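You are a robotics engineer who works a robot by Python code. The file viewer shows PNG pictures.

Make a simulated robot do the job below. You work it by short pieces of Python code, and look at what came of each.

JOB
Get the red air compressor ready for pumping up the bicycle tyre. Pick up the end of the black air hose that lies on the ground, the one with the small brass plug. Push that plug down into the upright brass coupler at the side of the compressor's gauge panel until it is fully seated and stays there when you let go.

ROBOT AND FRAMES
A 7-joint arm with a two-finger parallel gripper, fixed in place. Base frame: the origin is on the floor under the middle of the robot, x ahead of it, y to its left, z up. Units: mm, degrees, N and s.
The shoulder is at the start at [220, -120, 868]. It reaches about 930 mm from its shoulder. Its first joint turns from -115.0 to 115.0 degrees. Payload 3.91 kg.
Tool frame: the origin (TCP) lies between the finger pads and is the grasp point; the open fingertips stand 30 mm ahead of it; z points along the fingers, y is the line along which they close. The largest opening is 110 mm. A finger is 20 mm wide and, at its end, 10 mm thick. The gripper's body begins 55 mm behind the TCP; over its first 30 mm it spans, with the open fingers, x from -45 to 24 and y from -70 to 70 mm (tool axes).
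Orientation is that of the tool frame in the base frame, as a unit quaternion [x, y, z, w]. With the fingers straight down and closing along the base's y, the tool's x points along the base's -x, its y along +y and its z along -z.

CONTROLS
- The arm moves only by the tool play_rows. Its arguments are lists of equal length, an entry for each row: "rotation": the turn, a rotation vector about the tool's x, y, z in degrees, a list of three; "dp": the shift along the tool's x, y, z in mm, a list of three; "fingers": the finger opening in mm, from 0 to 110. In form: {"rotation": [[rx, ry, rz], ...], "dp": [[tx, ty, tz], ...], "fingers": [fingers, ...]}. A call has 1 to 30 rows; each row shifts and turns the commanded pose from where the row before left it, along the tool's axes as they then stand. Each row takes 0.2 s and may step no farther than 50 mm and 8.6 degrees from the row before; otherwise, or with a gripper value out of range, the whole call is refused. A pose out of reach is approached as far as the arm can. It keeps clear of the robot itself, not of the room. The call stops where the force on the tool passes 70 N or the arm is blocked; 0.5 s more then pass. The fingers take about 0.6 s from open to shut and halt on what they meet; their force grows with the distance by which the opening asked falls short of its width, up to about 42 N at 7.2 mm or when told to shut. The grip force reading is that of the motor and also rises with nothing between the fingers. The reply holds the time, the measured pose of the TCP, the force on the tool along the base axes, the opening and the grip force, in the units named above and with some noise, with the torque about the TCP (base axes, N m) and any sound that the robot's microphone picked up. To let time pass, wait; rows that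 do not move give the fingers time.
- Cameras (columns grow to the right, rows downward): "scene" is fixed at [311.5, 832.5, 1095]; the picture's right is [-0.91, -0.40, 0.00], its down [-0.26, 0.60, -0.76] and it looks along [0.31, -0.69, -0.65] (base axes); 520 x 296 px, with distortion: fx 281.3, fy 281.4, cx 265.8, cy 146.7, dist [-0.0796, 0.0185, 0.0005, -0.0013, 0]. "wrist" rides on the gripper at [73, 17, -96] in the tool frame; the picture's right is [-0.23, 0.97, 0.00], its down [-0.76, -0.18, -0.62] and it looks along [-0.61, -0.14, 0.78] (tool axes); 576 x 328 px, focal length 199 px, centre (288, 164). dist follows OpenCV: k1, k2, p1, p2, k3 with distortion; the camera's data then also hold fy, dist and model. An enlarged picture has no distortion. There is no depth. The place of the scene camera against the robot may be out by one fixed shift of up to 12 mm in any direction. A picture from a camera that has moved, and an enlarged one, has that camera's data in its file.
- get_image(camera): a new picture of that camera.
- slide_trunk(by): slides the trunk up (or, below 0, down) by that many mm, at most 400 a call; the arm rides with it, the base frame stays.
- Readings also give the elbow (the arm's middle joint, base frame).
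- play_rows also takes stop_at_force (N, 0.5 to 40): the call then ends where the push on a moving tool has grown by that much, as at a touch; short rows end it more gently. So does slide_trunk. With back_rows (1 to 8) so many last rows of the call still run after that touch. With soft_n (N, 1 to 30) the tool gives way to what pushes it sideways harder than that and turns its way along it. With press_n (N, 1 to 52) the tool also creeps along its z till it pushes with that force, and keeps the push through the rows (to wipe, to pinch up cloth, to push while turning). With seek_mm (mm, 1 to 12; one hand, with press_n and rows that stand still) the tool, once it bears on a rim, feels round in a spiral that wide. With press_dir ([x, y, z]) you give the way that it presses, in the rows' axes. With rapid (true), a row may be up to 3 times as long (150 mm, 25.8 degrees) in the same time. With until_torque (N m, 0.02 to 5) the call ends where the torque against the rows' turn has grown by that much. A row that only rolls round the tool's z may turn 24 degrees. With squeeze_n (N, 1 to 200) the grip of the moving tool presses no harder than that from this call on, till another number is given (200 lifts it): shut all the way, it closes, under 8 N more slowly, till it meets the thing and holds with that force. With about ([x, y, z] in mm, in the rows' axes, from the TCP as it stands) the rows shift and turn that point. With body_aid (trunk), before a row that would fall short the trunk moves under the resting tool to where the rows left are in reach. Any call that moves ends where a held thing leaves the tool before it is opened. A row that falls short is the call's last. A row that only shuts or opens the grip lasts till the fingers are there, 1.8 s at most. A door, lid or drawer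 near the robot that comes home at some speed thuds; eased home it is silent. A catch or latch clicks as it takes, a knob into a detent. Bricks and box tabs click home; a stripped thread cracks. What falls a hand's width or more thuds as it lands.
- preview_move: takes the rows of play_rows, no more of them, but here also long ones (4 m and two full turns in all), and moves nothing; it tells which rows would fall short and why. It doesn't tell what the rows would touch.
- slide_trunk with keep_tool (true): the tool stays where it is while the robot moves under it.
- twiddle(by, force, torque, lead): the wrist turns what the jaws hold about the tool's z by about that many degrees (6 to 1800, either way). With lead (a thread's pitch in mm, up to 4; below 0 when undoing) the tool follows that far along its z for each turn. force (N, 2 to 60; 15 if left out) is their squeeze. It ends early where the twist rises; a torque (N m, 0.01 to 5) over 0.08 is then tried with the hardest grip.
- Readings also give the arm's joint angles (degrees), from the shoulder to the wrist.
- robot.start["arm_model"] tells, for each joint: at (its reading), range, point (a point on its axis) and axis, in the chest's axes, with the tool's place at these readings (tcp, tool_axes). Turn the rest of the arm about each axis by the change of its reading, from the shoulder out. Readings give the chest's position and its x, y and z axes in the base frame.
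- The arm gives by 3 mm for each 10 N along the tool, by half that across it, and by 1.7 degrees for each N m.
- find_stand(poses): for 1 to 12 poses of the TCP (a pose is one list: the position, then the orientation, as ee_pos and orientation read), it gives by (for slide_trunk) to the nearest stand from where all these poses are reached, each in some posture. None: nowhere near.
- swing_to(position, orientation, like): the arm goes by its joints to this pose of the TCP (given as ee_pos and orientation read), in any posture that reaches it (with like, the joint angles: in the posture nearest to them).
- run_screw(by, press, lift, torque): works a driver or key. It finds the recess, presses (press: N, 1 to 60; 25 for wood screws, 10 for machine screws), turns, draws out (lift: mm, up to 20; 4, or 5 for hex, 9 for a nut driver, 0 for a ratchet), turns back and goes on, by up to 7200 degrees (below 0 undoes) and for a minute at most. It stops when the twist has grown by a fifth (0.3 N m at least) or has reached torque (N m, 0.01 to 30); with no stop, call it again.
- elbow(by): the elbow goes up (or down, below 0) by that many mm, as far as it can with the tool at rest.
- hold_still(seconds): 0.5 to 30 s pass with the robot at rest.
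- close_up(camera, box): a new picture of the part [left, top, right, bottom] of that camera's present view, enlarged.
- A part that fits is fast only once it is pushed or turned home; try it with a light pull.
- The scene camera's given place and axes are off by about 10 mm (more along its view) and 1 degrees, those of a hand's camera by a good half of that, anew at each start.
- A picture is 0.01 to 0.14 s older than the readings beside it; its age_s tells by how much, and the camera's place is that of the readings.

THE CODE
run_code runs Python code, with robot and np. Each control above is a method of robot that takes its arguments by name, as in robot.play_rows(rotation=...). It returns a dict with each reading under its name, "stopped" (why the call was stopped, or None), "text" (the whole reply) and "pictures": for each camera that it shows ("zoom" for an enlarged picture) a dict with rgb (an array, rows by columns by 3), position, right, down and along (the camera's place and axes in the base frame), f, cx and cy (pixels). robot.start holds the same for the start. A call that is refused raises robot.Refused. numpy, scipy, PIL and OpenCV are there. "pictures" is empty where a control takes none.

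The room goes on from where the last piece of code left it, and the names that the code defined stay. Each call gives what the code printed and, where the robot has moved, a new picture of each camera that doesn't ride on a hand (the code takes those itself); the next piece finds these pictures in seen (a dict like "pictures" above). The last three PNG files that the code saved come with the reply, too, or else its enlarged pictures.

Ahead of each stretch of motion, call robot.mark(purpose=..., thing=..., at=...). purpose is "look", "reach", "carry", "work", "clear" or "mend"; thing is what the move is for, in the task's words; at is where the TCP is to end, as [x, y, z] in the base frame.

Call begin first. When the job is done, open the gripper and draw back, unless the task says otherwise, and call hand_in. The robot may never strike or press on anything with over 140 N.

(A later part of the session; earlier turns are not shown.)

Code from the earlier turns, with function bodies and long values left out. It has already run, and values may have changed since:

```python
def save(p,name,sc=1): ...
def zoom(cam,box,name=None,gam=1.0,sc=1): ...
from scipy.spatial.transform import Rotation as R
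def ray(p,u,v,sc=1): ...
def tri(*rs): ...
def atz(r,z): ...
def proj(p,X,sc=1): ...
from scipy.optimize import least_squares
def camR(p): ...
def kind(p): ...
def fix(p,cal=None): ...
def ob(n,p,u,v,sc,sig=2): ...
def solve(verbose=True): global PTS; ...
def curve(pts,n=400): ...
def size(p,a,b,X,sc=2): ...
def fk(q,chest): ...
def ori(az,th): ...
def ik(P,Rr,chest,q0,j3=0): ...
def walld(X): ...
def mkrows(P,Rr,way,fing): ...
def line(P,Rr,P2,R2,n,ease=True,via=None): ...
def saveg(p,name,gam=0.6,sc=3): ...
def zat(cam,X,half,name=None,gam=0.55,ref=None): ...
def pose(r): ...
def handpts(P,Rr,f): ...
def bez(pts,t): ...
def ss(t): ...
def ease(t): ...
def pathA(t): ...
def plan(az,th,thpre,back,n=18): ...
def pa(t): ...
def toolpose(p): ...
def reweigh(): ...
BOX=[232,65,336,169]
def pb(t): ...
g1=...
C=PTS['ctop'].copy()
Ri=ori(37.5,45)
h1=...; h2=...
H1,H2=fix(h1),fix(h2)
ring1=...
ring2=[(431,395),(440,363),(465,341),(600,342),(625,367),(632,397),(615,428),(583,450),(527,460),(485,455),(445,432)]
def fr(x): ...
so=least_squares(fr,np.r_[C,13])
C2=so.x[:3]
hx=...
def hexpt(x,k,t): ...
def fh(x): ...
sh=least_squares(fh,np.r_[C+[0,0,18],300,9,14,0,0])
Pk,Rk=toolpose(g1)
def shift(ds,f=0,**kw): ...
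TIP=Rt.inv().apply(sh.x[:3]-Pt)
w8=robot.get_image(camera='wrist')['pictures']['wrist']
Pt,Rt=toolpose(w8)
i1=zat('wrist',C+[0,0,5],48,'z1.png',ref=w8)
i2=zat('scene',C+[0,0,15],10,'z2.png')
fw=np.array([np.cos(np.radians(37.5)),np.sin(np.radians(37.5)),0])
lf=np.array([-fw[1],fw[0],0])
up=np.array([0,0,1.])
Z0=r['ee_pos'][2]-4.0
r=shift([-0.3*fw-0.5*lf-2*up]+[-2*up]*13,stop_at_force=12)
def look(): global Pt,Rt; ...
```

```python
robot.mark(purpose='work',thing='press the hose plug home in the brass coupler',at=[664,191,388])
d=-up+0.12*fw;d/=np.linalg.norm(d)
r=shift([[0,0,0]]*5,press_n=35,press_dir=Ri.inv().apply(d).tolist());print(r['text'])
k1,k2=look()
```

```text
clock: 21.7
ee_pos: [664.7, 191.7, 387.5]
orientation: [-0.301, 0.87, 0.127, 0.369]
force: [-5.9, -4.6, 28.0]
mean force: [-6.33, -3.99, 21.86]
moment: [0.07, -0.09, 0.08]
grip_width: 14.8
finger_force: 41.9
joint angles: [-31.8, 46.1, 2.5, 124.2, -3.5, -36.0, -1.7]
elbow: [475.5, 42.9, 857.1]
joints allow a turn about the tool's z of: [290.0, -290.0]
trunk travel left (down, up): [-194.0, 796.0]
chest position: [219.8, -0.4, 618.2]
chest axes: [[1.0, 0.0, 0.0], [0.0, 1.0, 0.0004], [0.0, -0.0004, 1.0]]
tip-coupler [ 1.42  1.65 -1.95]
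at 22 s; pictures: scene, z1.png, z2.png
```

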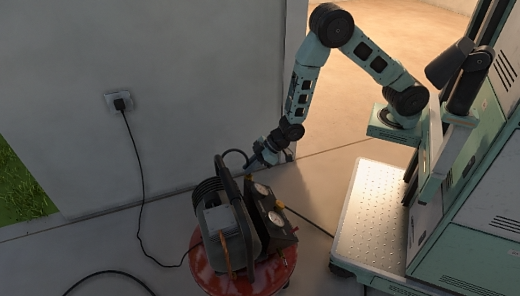

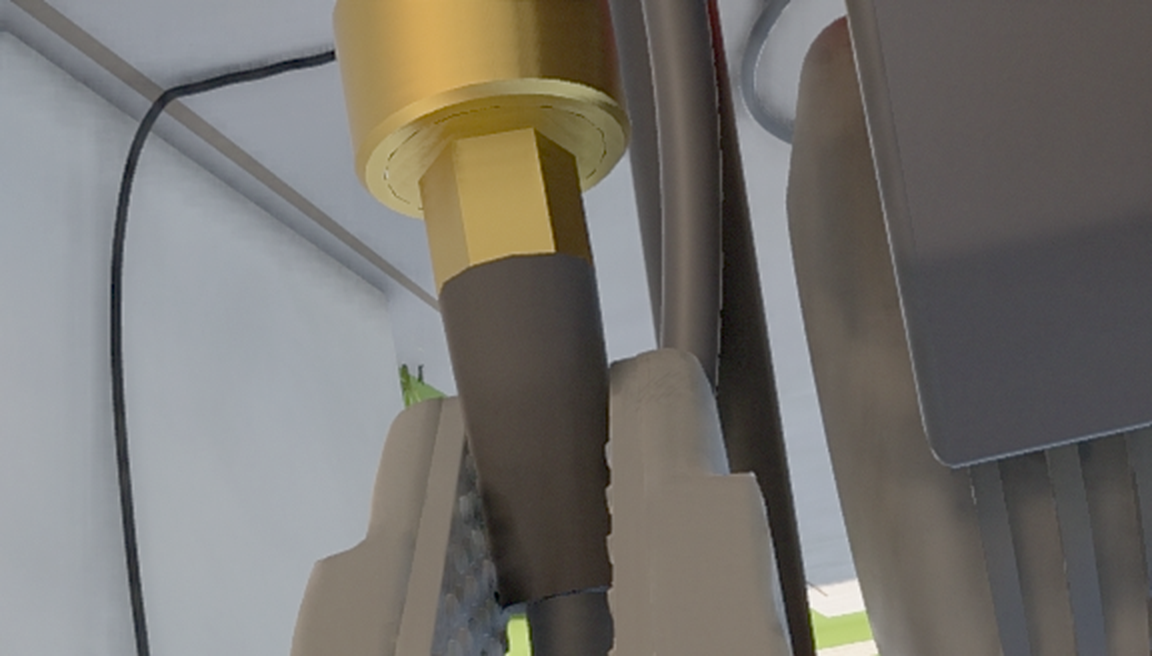

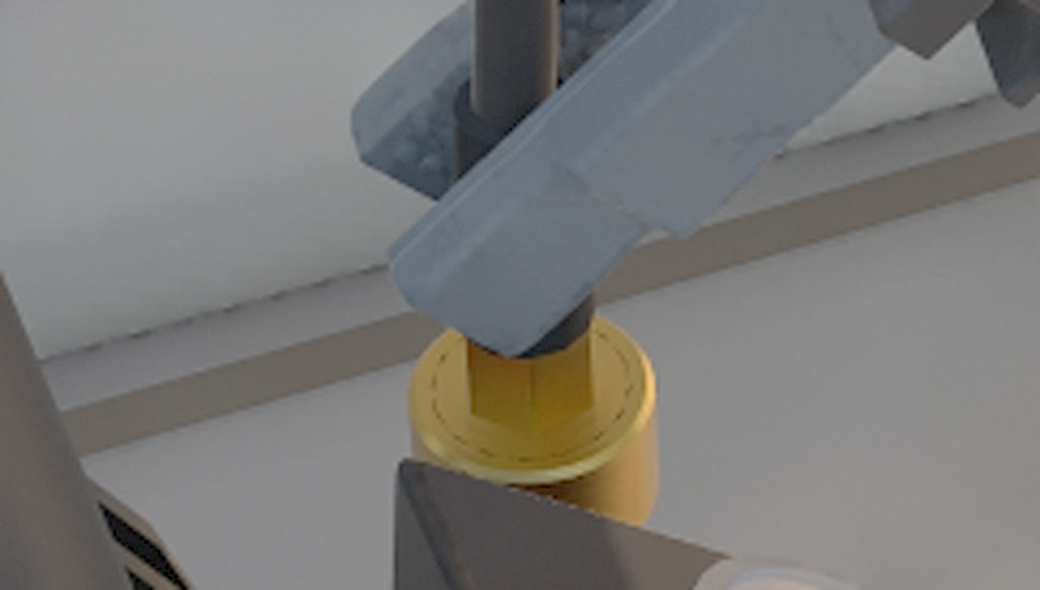

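```python
robot.mark(purpose='work',thing='light pull on the hose plug to check that it is latched',at=[664,191,390])
def defl(F):
    Ft=Ri.inv().apply(F);return Ri.apply(Ft*np.array([.15,.15,.3]))
F=np.array([-6,-4.3,28.]);d=defl(F);print(d)
r=shift([d*0.25,d*0.25,[0,0,0],[0,0,0]]);print(r['text'])
F=np.array(r['force']);d=defl(F-np.array([0,0,-8.]));print(d)
r=shift([d/4]*4+[[0,0,0]]*3);print(r['text'])
l1,l2=look()
```

```text
[-3.01 -2.26  6.85]
clock: 22.6
ee_pos: [664.8, 191.7, 387.5]
orientation: [-0.301, 0.871, 0.128, 0.367]
force: [-2.9, -0.4, 19.9]
mean force: [-2.54, -0.34, 20.32]
moment: [0.09, -0.16, 0.2]
grip_width: 14.8
finger_force: 41.4
joint angles: [-31.7, 46.0, 2.6, 124.2, -3.5, -35.9, -1.6]
elbow: [475.5, 42.9, 857.1]
joints allow a turn about the tool's z of: [290.0, -290.0]
trunk travel left (down, up): [-194.0, 796.0]
chest position: [220.1, -0.2, 618.0]
chest axes: [[1.0, 0.0, -0.0003], [0.0, 1.0, 0.0003], [0.0003, -0.0003, 1.0]]
[-2.25 -1.45  6.47]
clock: 24.1
ee_pos: [664.8, 191.7, 387.5]
orientation: [-0.299, 0.872, 0.128, 0.366]
force: [5.5, 5.5, 0.8]
mean force: [4.97, 6.28, 0.78]
moment: [0.1, -0.2, 0.12]
grip_width: 14.8
finger_force: 42.6
joint angles: [-31.7, 45.9, 2.6, 124.2, -3.4, -35.7, -1.6]
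elbow: [476.3, 40.8, 858.0]
joints allow a turn about the tool's z of: [290.0, -290.0]
trunk travel left (down, up): [-194.0, 796.0]
chest position: [220.6, -0.4, 618.7]
chest axes: [[1.0, 0.0, -0.001], [0.0, 1.0, 0.0], [0.001, 0.0, 1.0]]
tip-coupler [ 1.09  1.48 -3.35]
at 24 s; pictures: scene, z1.png, z2.png
```

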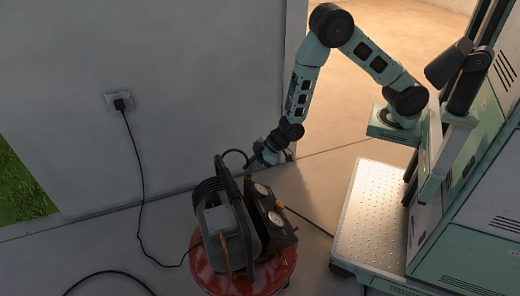

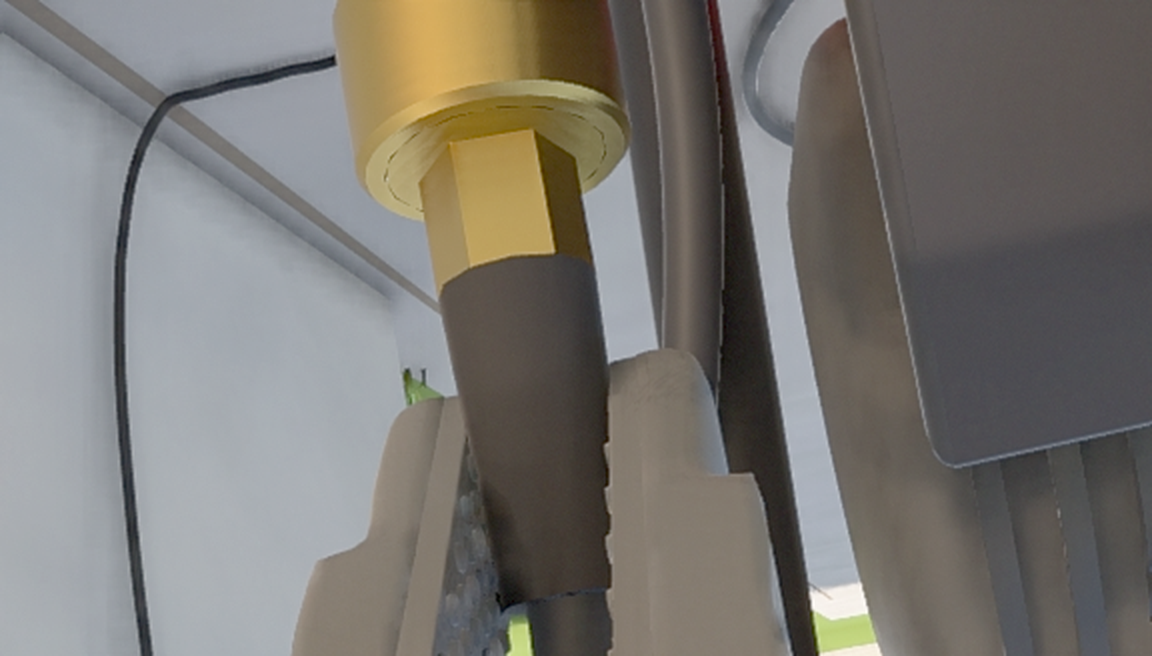

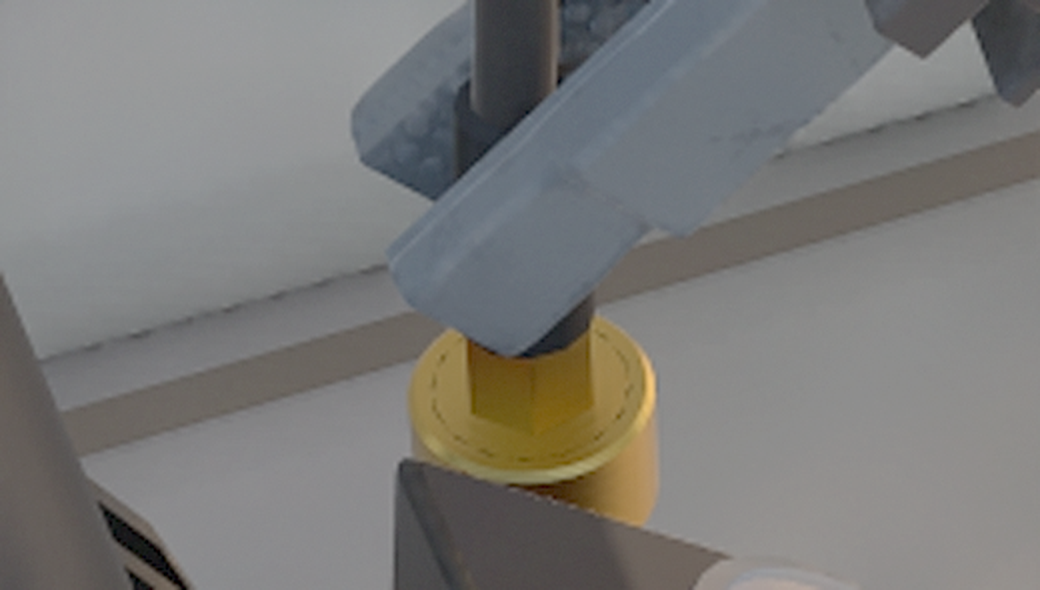

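```python
d=np.array([0.6,0.9,3.0])
r=shift([d/2]*2+[[0,0,0]]*3);print(r['text'])
m1,m2=look()
```

```text
clock: 25.2
ee_pos: [664.9, 191.8, 387.6]
orientation: [-0.3, 0.873, 0.127, 0.363]
force: [6.6, 2.8, -4.8]
mean force: [6.14, 3.11, -5.35]
moment: [0.05, -0.12, 0.15]
grip_width: 14.8
finger_force: 42.1
joint angles: [-31.9, 45.7, 2.6, 124.1, -3.2, -35.0, -1.6]
elbow: [475.5, 39.8, 857.7]
joints allow a turn about the tool's z of: [290.0, -290.0]
trunk travel left (down, up): [-194.0, 796.0]
chest position: [220.6, -0.6, 618.6]
chest axes: [[1.0, 0.0, -0.0012], [0.0, 1.0, 0.0], [0.0012, 0.0, 1.0]]
tip-coupler [ 0.83  1.11 -1.44]
at 25 s; pictures: scene, z1.png, z2.png
```

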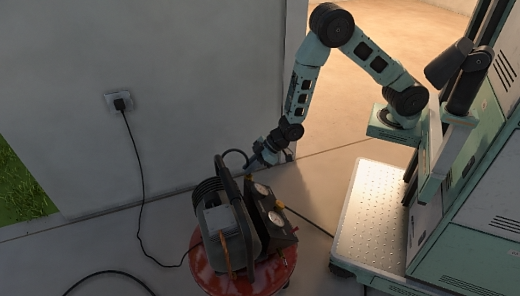

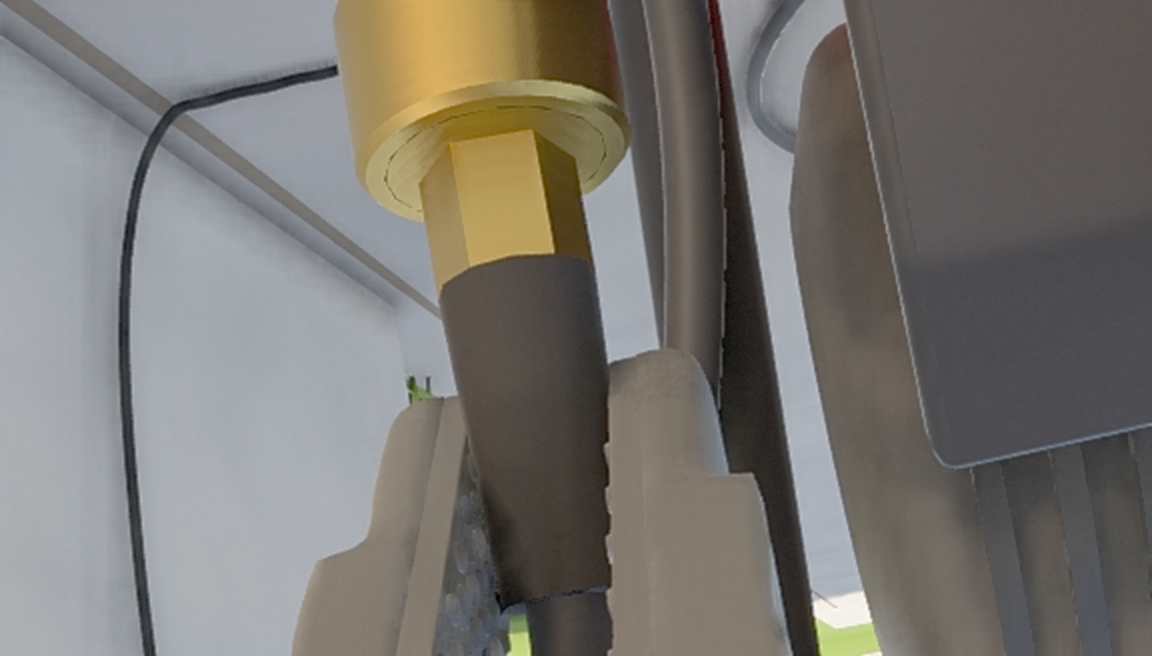

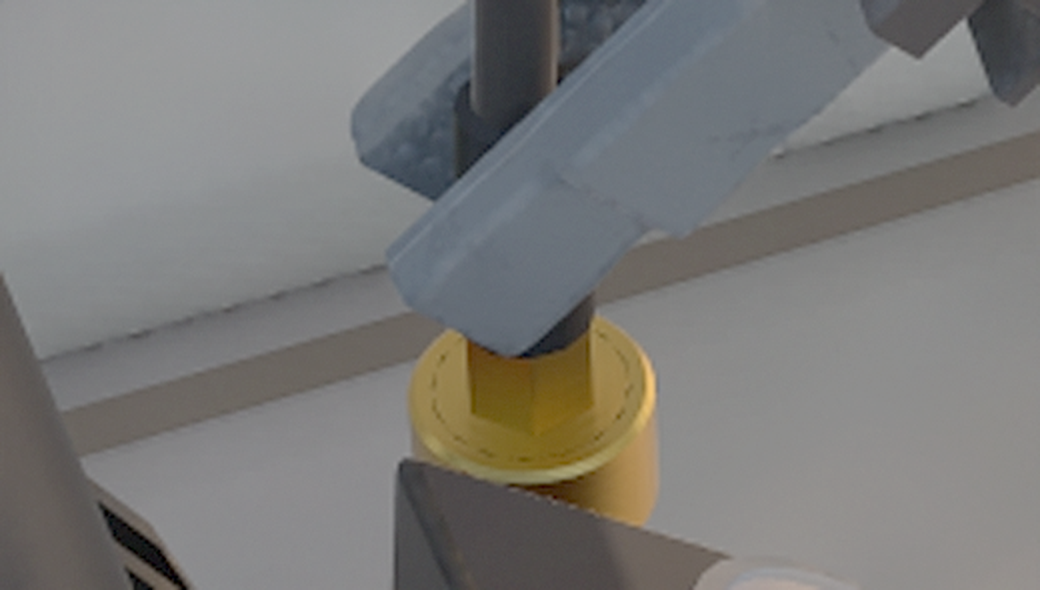

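```python
Pn,Rn=pose(r)
Pe=Pn-Ri.apply([0,0,115])+[10,-10,10]
way=line(Pn,Ri,Pe,Ri,8,via=Pn-Ri.apply([0,0,70]))
rows=mkrows(Pn,Ri,[(Pn,Ri)]+way,[36]*4+[40,48,56,60,60])
pv=robot.preview_move(**rows)['text'];print(pv)
if 'every row' in pv:
    robot.mark(purpose='clear',thing='let go of the hose plug and draw back',at=Pe.round().tolist())
    r=robot.play_rows(**rows);print(r['text'])
    n1=zat('wrist',C+[0,0,15],40,'z1.png');n2=zat('scene',C+[0,0,15],10,'z2.png')
    n3=zoom('scene',[150,110,400,296],'z3.png',0.6,2)
```

```text
every row is in reach
clock: 28.1
ee_pos: [610.9, 130.2, 478.1]
orientation: [-0.3, 0.875, 0.123, 0.36]
force: [0.7, 0.4, 0.1]
moment: [0.0, 0.03, 0.02]
grip_width: 59.5
finger_force: 0.1
joint angles: [-26.8, 26.2, 4.0, 139.9, -7.9, -30.6, 0.2]
elbow: [400.0, -28.3, 943.0]
joints allow a turn about the tool's z of: [290.0, -220.0]
trunk travel left (down, up): [-193.0, 797.0]
chest position: [220.4, -0.6, 618.8]
chest axes: [[1.0, 0.0, -0.0008], [0.0, 1.0, 0.0002], [0.0008, -0.0002, 1.0]]
at 28 s; pictures: scene, z1.png, z2.png, z3.png
```

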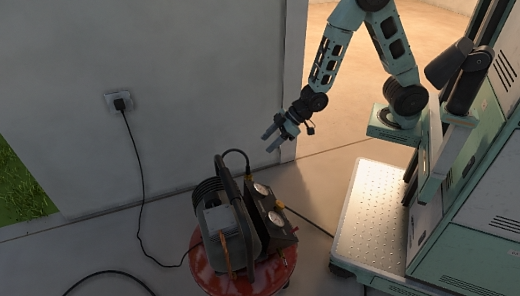

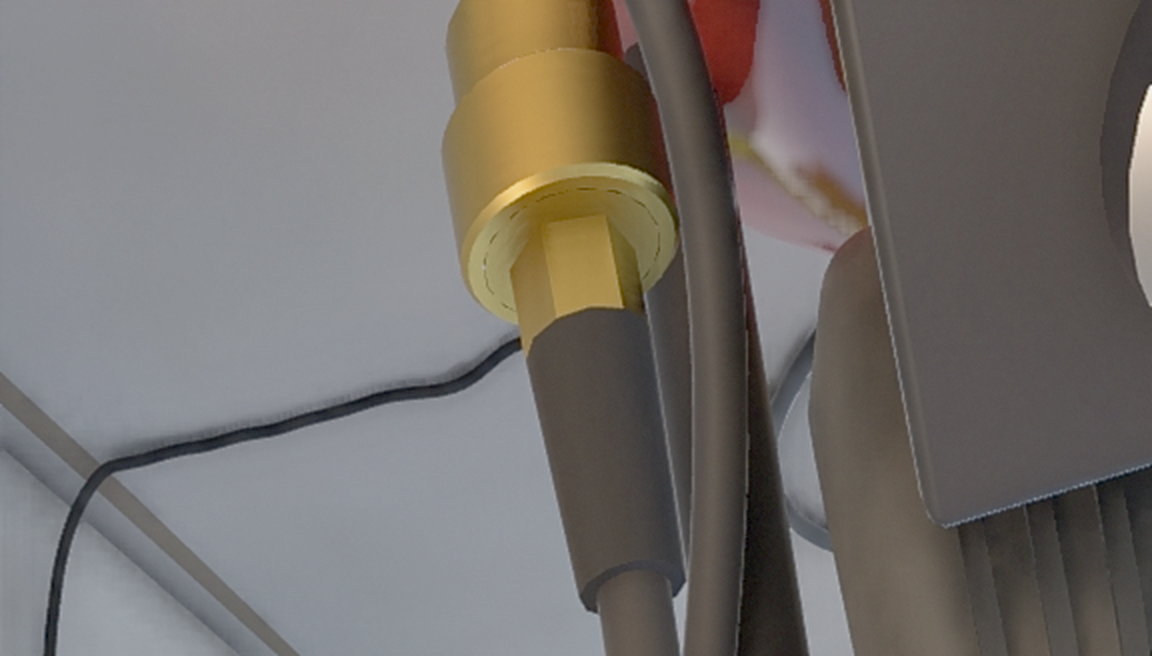

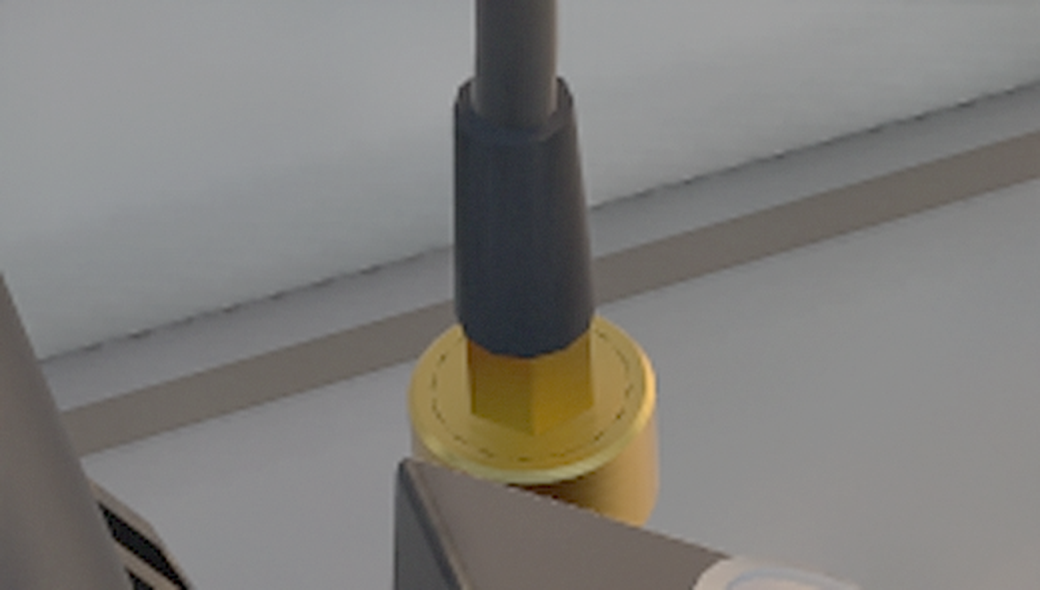

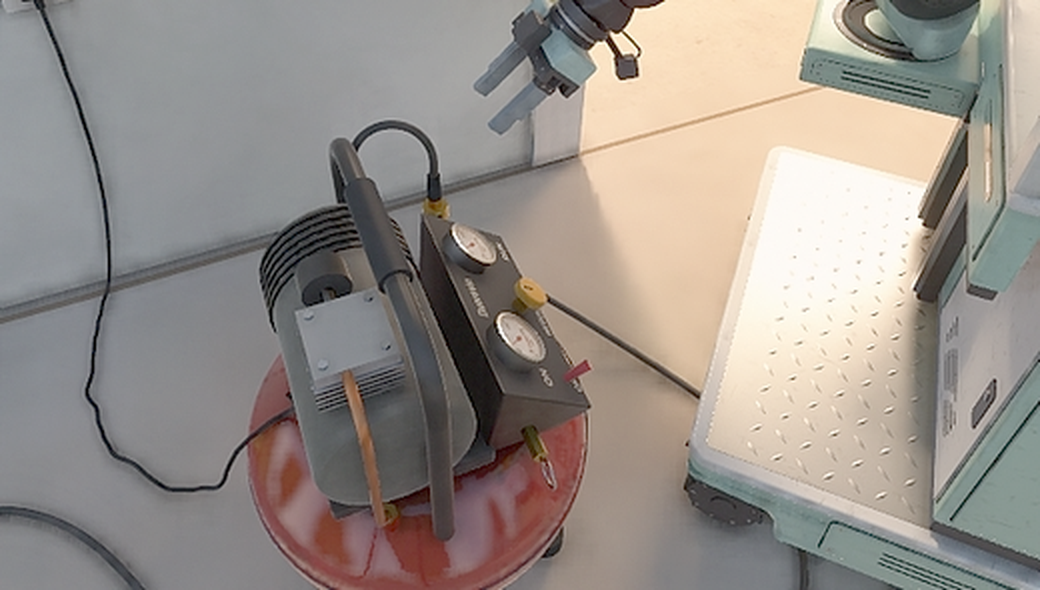

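Request:
hand_in()

```text
Handed in.
```

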